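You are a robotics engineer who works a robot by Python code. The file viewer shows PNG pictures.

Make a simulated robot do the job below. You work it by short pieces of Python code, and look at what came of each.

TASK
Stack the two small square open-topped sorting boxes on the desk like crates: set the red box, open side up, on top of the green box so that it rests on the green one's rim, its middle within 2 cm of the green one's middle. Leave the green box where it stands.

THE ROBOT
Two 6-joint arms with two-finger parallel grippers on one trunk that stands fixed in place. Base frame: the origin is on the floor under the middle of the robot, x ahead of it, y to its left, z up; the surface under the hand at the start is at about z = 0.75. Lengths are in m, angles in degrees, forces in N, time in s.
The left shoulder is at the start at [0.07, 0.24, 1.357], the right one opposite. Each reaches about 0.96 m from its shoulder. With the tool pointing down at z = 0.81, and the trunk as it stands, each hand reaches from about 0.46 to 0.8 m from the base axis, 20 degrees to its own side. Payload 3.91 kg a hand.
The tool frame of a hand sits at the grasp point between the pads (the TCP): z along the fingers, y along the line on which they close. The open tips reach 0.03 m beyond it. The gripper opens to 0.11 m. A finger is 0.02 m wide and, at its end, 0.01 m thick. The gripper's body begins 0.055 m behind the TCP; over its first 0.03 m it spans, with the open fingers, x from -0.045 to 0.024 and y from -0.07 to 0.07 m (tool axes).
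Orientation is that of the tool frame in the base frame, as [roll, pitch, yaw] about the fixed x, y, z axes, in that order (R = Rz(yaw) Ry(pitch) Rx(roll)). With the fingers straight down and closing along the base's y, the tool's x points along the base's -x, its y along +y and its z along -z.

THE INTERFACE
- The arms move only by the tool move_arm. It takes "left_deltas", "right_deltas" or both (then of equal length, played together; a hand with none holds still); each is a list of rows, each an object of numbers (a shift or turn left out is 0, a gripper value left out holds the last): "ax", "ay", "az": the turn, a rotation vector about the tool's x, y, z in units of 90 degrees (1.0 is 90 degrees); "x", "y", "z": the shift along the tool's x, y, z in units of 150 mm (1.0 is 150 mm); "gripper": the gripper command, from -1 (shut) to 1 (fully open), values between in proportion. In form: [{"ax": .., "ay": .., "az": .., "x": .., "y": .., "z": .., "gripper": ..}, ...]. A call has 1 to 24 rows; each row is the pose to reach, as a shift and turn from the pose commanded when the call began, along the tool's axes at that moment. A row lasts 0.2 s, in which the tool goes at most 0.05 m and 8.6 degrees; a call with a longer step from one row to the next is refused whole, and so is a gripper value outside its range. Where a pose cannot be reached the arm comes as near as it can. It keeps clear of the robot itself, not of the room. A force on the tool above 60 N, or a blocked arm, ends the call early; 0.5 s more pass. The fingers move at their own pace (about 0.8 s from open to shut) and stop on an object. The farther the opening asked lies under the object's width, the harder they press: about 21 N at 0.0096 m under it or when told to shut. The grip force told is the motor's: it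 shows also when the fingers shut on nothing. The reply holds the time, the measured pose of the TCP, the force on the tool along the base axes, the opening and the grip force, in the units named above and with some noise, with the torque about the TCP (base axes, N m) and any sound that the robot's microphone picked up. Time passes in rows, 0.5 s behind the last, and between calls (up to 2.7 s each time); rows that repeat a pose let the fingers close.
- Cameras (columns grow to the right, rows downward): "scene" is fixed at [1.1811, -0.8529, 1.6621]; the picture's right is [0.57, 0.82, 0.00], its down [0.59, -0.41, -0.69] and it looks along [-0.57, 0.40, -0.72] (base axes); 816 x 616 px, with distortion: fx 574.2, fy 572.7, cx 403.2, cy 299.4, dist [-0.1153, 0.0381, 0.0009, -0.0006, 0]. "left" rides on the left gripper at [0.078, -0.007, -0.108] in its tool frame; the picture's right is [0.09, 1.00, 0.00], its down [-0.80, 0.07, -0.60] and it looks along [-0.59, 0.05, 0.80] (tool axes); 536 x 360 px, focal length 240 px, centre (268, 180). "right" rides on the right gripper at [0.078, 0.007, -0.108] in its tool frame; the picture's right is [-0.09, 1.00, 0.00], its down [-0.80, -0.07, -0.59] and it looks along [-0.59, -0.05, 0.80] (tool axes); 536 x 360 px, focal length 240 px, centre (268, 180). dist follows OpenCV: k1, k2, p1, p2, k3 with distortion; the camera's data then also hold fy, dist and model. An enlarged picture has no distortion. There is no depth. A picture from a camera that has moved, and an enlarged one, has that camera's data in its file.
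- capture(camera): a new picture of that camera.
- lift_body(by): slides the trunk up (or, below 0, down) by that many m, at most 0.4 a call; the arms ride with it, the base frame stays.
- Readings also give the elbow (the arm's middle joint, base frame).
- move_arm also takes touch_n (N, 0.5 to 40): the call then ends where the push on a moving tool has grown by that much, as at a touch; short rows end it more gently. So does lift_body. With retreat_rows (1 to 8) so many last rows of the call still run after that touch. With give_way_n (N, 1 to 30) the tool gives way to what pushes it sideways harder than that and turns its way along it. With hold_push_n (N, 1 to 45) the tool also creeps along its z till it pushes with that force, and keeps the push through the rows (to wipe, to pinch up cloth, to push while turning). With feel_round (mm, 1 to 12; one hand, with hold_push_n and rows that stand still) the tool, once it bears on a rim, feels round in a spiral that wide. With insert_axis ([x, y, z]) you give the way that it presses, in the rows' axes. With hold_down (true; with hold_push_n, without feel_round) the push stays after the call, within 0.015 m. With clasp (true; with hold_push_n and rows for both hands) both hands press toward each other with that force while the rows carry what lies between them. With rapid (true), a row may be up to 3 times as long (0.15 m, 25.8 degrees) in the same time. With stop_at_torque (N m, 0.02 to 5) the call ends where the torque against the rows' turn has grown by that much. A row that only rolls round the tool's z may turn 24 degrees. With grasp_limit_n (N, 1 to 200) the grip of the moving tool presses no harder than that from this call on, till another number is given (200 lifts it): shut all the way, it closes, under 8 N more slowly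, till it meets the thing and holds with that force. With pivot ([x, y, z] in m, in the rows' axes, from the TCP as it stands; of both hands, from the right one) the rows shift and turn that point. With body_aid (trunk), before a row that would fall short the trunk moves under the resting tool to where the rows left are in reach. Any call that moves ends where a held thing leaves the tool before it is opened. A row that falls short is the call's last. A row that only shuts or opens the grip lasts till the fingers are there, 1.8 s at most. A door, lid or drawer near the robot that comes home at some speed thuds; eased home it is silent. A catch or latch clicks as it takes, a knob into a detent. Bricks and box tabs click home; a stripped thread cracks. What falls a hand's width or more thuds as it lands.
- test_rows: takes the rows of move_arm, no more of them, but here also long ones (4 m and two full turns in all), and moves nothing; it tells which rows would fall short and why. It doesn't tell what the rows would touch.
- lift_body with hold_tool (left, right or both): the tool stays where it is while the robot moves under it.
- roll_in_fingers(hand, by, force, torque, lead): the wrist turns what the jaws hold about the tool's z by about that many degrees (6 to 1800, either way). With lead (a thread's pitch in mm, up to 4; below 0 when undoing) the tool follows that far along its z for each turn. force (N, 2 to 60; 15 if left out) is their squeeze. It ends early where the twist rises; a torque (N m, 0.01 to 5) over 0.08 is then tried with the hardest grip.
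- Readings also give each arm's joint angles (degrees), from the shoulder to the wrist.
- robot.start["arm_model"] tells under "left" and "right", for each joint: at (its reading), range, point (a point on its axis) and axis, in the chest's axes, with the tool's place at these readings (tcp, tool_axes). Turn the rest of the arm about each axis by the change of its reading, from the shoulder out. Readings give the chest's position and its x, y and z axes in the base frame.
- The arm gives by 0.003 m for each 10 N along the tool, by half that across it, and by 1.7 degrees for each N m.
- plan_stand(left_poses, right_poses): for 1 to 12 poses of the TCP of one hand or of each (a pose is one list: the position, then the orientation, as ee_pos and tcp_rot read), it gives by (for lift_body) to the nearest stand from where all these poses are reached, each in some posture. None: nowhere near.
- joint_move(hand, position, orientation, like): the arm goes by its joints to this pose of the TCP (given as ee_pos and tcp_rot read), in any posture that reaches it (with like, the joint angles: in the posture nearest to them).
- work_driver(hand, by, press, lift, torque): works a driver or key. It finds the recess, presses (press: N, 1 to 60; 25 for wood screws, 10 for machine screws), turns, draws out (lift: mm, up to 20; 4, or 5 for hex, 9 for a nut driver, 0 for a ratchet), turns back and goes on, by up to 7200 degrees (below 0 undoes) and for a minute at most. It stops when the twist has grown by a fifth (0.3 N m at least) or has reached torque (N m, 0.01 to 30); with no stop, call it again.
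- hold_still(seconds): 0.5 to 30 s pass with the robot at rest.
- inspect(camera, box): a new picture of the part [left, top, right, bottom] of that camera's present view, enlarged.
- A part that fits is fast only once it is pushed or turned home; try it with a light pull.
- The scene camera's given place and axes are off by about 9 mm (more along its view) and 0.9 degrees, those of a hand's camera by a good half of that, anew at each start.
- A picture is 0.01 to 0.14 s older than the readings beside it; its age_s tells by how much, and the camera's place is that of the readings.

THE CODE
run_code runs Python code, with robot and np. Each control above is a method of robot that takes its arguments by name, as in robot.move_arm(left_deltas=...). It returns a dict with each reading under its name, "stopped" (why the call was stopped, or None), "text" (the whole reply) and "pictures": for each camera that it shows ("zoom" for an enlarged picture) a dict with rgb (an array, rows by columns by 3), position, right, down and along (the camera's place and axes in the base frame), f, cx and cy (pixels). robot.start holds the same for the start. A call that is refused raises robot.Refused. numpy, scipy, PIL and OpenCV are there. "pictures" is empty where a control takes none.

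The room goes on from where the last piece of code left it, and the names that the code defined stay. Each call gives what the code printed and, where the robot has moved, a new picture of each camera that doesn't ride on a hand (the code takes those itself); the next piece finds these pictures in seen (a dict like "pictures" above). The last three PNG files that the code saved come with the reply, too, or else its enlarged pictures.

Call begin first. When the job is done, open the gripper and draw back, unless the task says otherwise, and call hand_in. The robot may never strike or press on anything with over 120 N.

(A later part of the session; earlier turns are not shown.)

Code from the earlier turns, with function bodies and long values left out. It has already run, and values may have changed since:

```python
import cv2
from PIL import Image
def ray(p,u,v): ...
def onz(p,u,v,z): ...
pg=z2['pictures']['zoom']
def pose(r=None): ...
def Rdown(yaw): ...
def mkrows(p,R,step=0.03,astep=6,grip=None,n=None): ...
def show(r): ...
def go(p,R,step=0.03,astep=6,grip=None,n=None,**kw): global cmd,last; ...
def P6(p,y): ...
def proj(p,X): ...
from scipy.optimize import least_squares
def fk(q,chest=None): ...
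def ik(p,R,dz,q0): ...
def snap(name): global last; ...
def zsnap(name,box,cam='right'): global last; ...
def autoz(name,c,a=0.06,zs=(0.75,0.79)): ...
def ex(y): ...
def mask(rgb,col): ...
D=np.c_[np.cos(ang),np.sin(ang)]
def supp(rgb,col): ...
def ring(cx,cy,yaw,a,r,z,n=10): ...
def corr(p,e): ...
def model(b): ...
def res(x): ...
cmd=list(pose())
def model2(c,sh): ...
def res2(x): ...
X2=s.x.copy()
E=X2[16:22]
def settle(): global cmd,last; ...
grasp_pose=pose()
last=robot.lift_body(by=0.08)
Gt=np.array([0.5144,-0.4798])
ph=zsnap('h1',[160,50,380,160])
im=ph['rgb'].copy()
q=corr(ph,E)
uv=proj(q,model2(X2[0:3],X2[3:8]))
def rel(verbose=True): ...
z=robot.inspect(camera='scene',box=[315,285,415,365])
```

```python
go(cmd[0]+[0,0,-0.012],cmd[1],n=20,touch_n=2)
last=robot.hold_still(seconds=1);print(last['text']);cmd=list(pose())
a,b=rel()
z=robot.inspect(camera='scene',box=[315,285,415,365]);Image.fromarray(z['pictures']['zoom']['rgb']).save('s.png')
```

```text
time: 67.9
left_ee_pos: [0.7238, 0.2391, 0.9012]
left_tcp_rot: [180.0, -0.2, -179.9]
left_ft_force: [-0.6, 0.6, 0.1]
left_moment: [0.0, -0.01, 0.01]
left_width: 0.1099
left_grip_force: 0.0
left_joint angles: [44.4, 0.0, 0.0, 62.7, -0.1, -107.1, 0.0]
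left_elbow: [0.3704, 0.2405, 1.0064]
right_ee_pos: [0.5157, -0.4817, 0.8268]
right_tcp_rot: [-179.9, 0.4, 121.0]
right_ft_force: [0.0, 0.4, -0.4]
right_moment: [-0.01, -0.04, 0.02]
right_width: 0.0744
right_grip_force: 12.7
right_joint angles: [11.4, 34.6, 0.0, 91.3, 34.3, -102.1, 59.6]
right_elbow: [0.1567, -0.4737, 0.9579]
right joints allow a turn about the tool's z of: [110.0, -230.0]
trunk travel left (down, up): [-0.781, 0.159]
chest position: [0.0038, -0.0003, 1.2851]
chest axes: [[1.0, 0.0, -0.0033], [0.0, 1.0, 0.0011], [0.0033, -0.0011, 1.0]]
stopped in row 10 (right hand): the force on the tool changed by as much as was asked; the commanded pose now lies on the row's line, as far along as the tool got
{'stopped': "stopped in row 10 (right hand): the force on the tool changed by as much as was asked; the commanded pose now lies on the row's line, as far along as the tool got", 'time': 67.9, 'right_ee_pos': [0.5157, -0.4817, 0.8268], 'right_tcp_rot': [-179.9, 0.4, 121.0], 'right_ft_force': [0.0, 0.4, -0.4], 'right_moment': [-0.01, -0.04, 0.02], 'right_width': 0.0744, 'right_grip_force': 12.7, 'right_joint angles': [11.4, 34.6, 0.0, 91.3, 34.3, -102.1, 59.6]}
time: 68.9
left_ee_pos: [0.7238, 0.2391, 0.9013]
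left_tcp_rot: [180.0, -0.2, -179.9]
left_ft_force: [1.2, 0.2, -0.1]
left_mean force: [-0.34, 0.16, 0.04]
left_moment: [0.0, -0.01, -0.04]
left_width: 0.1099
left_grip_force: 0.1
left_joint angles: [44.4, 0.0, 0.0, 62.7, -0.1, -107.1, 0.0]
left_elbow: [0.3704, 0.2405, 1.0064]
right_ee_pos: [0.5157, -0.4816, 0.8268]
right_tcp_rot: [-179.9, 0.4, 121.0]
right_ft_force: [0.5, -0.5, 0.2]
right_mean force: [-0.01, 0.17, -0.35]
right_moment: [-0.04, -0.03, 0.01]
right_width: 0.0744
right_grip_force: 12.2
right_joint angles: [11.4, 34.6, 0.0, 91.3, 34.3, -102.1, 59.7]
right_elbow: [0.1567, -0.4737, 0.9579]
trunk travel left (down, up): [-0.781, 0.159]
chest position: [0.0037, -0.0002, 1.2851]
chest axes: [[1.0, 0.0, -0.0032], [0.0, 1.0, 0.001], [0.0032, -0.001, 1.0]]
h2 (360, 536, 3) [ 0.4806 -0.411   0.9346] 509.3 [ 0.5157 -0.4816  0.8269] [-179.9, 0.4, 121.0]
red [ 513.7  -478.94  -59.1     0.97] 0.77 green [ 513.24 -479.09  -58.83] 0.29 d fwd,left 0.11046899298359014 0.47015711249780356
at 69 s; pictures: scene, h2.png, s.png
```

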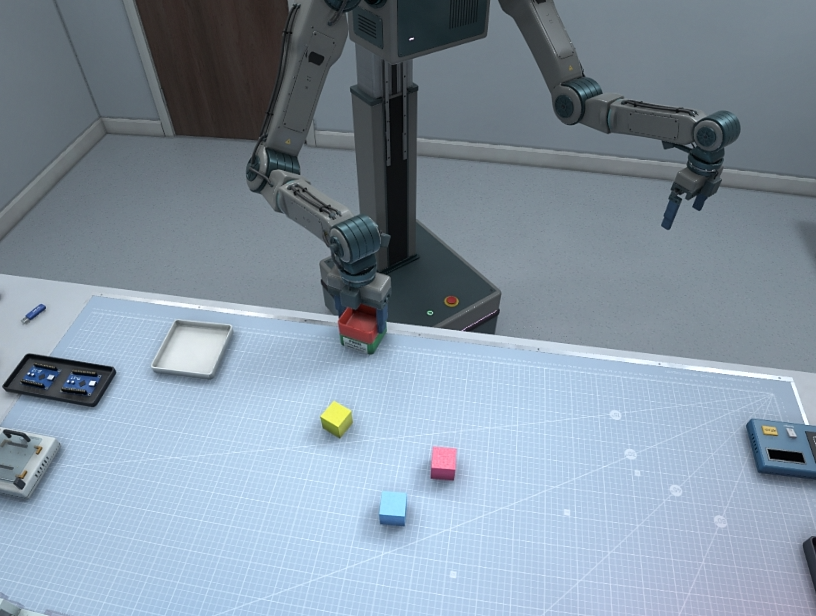

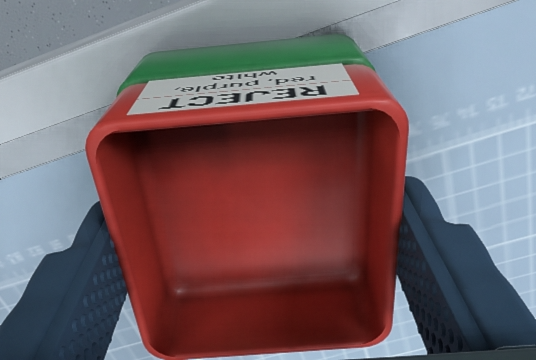

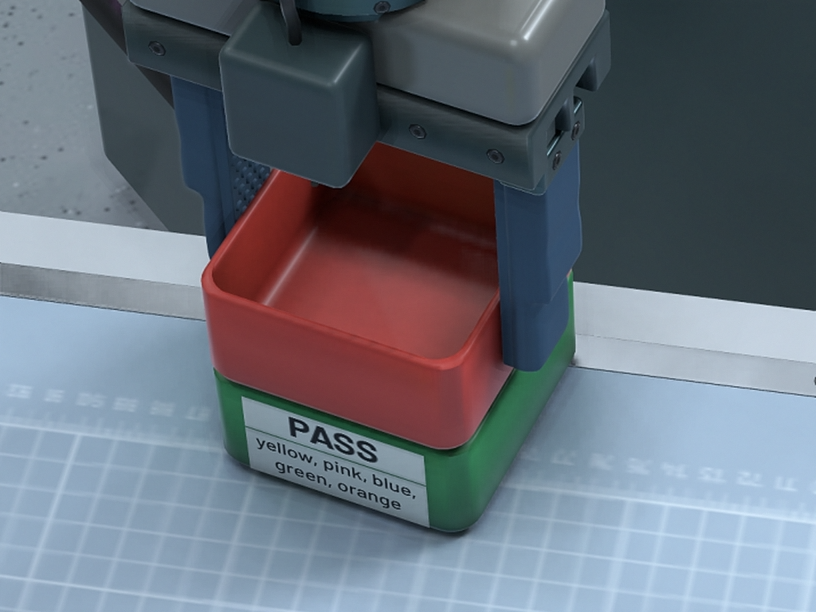

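```python
for i in range(3):
    last=robot.move_arm(right_deltas=[{'z':0.0004/.15},{'z':0.0008/.15}])
    last=robot.hold_still(seconds=1);print(last['right_ee_pos'],last['right_mean force'],last['right_moment'])
    if last['right_mean force'][2]>0.6: break
cmd=list(pose())
```

```text
[0.5158, -0.4818, 0.8266] [-0.32, 0.16, 1.36] [0.08, 0.03, -0.03]
at 71 s; pictures: scene
```

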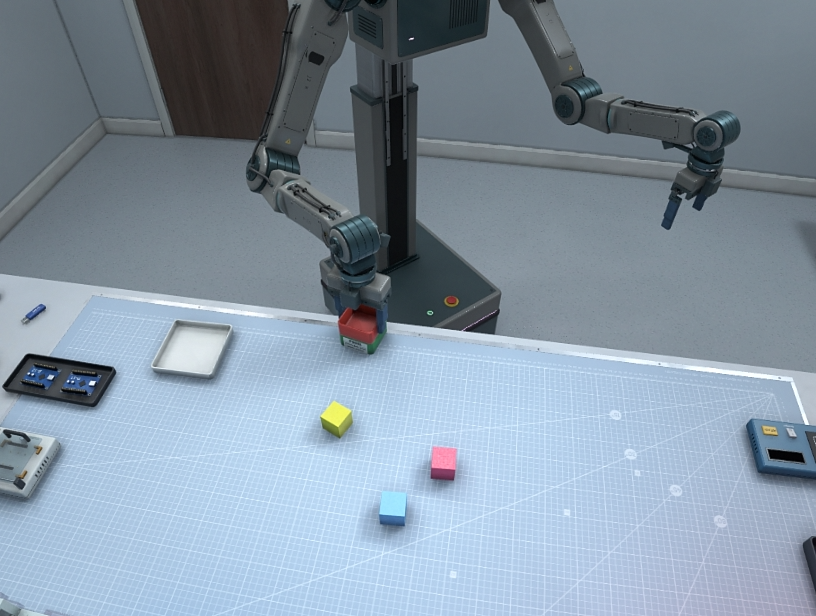

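```python
last=robot.move_arm(right_deltas=[{'gripper':g} for g in (0.36,0.42,0.5,0.6,0.8,1,1)]);print(last['text'])
settle()
zsnap('o1',[150,45,390,215])
z=robot.inspect(camera='scene',box=[315,285,415,365]);Image.fromarray(z['pictures']['zoom']['rgb']).save('s.png')
```

```text
time: 73.1
left_ee_pos: [0.7237, 0.2392, 0.9013]
left_tcp_rot: [180.0, -0.2, -179.9]
left_ft_force: [-0.1, 0.7, 1.0]
left_mean force: [-0.04, 0.1, -0.01]
left_moment: [-0.05, 0.03, -0.04]
left_width: 0.1099
left_grip_force: 0.1
left_joint angles: [44.4, 0.0, 0.0, 62.7, -0.1, -107.1, 0.0]
left_elbow: [0.3704, 0.2405, 1.0064]
right_ee_pos: [0.5161, -0.4814, 0.8263]
right_tcp_rot: [179.9, 0.1, 121.0]
right_ft_force: [-0.9, 1.1, 0.4]
right_mean force: [-0.03, 0.06, 0.72]
right_moment: [-0.01, -0.03, 0.02]
right_width: 0.11
right_grip_force: 0.0
right_joint angles: [11.4, 34.6, 0.0, 91.1, 34.6, -102.0, 59.6]
right_elbow: [0.1582, -0.476, 0.9583]
right joints allow a turn about the tool's z of: [110.0, -230.0]
trunk travel left (down, up): [-0.781, 0.159]
chest position: [0.0037, -0.0002, 1.2851]
chest axes: [[1.0, 0.0, -0.0032], [0.0, 1.0, 0.001], [0.0032, -0.001, 1.0]]
o1 (360, 536, 3) [ 0.4813 -0.4119  0.9336] 509.3 [ 0.5159 -0.4811  0.8256] [179.9, 0.1, 121.0]
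at 74 s; pictures: scene, o1.png, s.png
```

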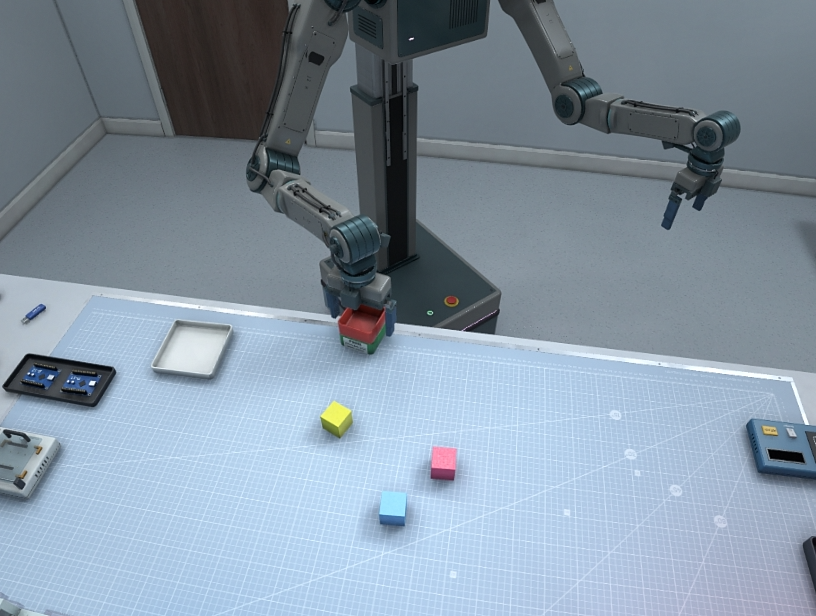

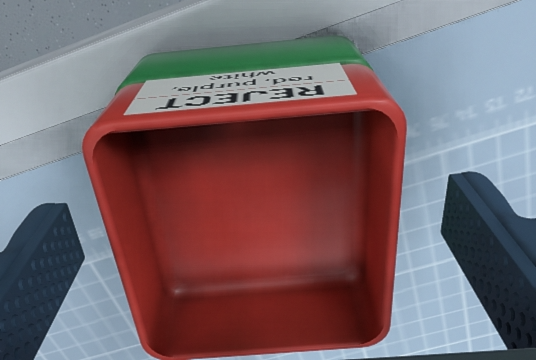

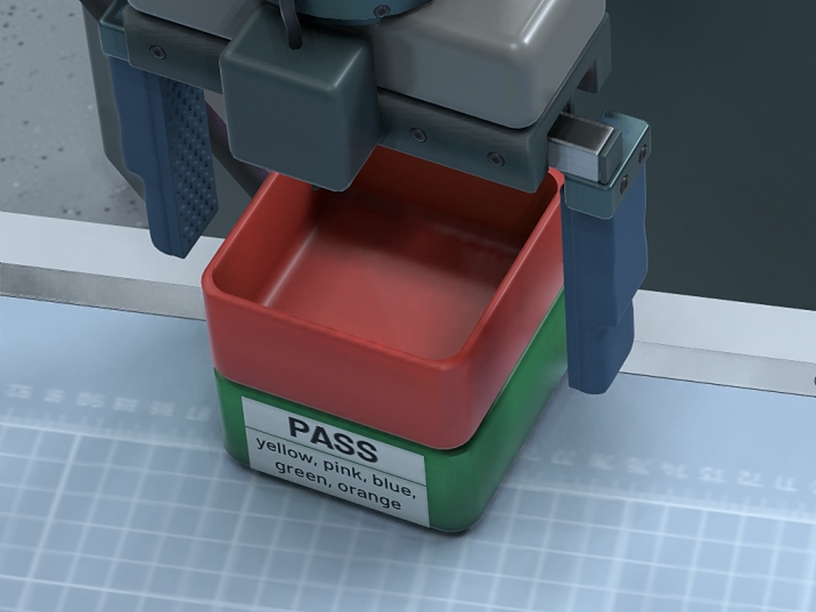

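```python
go(cmd[0]+[0,0,0.05],cmd[1],step=0.008)
last=robot.lift_body(by=0.07);settle()
zsnap('top',[190,10,350,150])
go([0.52,-0.62,0.98],Rdown(-40))
last=robot.hold_still(seconds=4);show(last)
z=robot.inspect(camera='scene',box=[315,290,415,380]);Image.fromarray(np.hstack([pg['rgb'],z['pictures']['zoom']['rgb']])).save('s.png')
```

```text
{'stopped': None, 'time': 76.0, 'right_ee_pos': [0.5154, -0.4809, 0.8763], 'right_tcp_rot': [179.9, 0.1, 121.0], 'right_ft_force': [0.1, 0.9, 0.9], 'right_moment': [0.01, 0.01, 0.03], 'right_width': 0.11, 'right_grip_force': 0.0, 'right_joint angles': [13.2, 37.6, 0.0, 95.8, 38.4, -107.4, 62.6]}
top (360, 536, 3) [ 0.4819 -0.4111  1.0542] 618.4 [ 0.5161 -0.4815  0.9463] [179.9, 0.1, 121.0]
{'stopped': None, 'time': 79.9, 'right_ee_pos': [0.5201, -0.6204, 0.9792], 'right_tcp_rot': [179.9, -0.1, 139.9], 'right_ft_force': [-0.3, -0.3, 0.5], 'right_moment': [0.03, -0.02, 0.01], 'right_width': 0.11, 'right_grip_force': 0.0, 'right_joint angles': [17.1, 51.3, 0.0, 80.9, 49.7, -101.2, 32.8]}
{'stopped': None, 'time': 83.9, 'right_ee_pos': [0.52, -0.6204, 0.9794], 'right_tcp_rot': [179.8, 0.0, 139.8], 'right_ft_force': [0.6, 0.4, 0.2], 'right_moment': [0.02, -0.02, 0.01], 'right_width': 0.11, 'right_grip_force': 0.0, 'right_joint angles': [17.1, 51.2, 0.0, 81.0, 49.6, -101.2, 32.9]}
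at 84 s; pictures: scene, top.png, s.png
```

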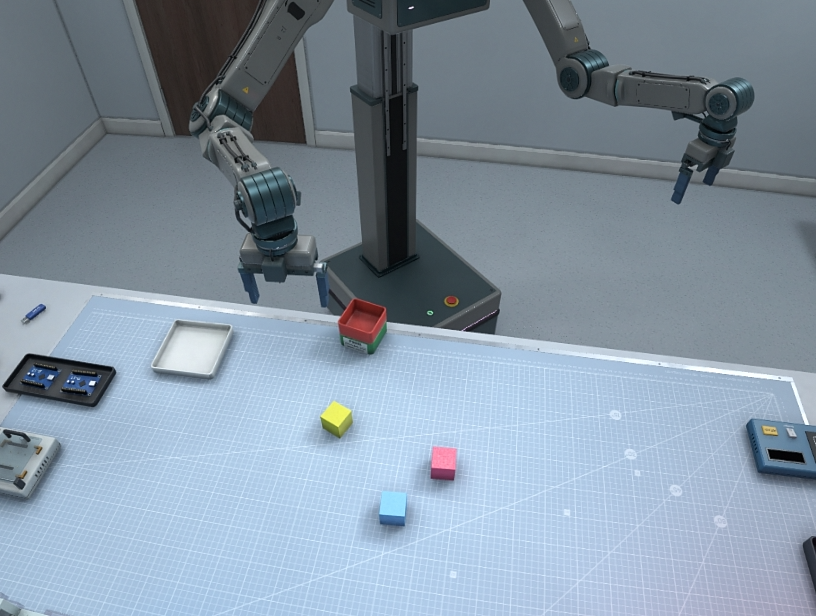

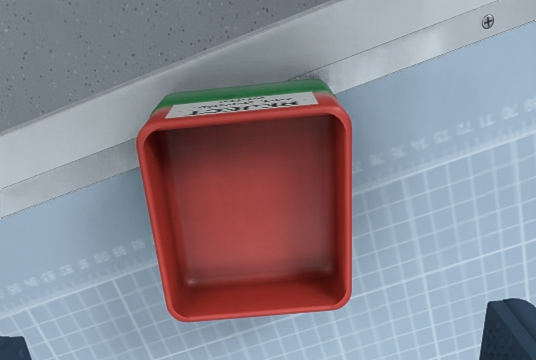

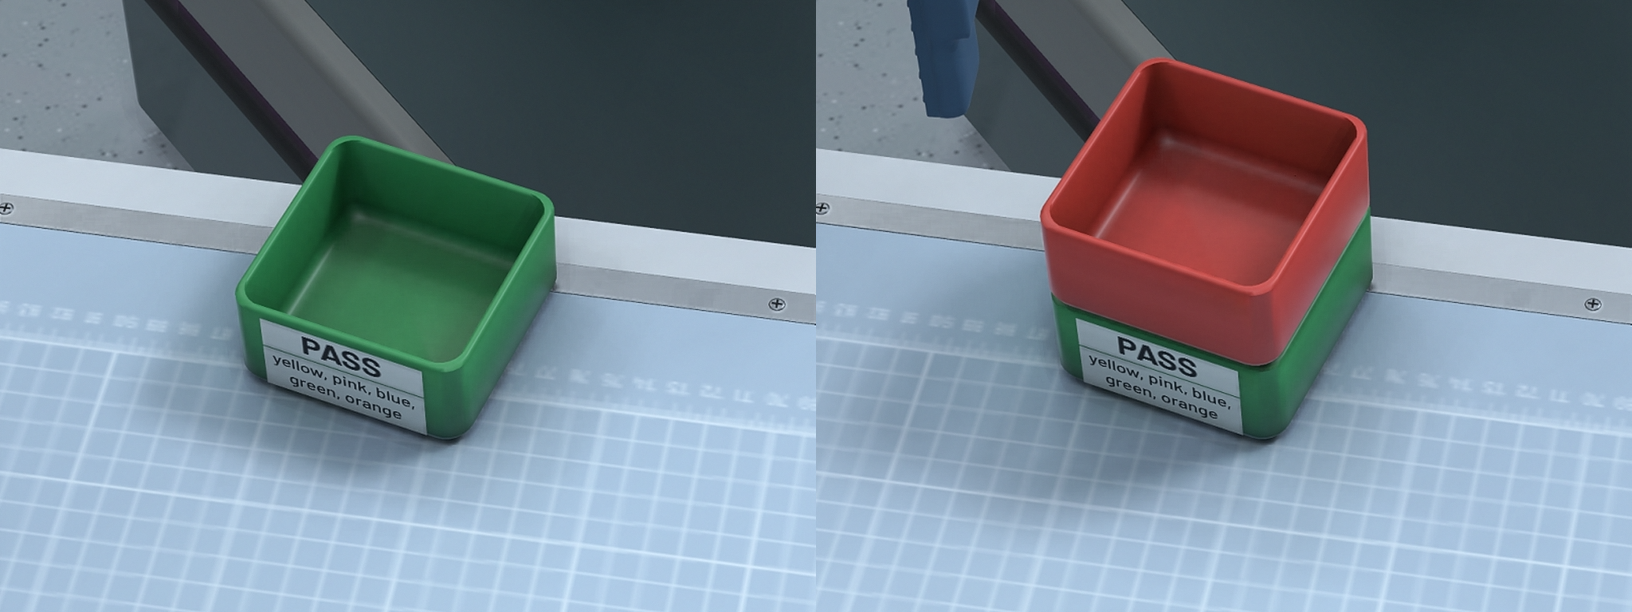

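Request:
hand_in()

```text
Handed in.
```

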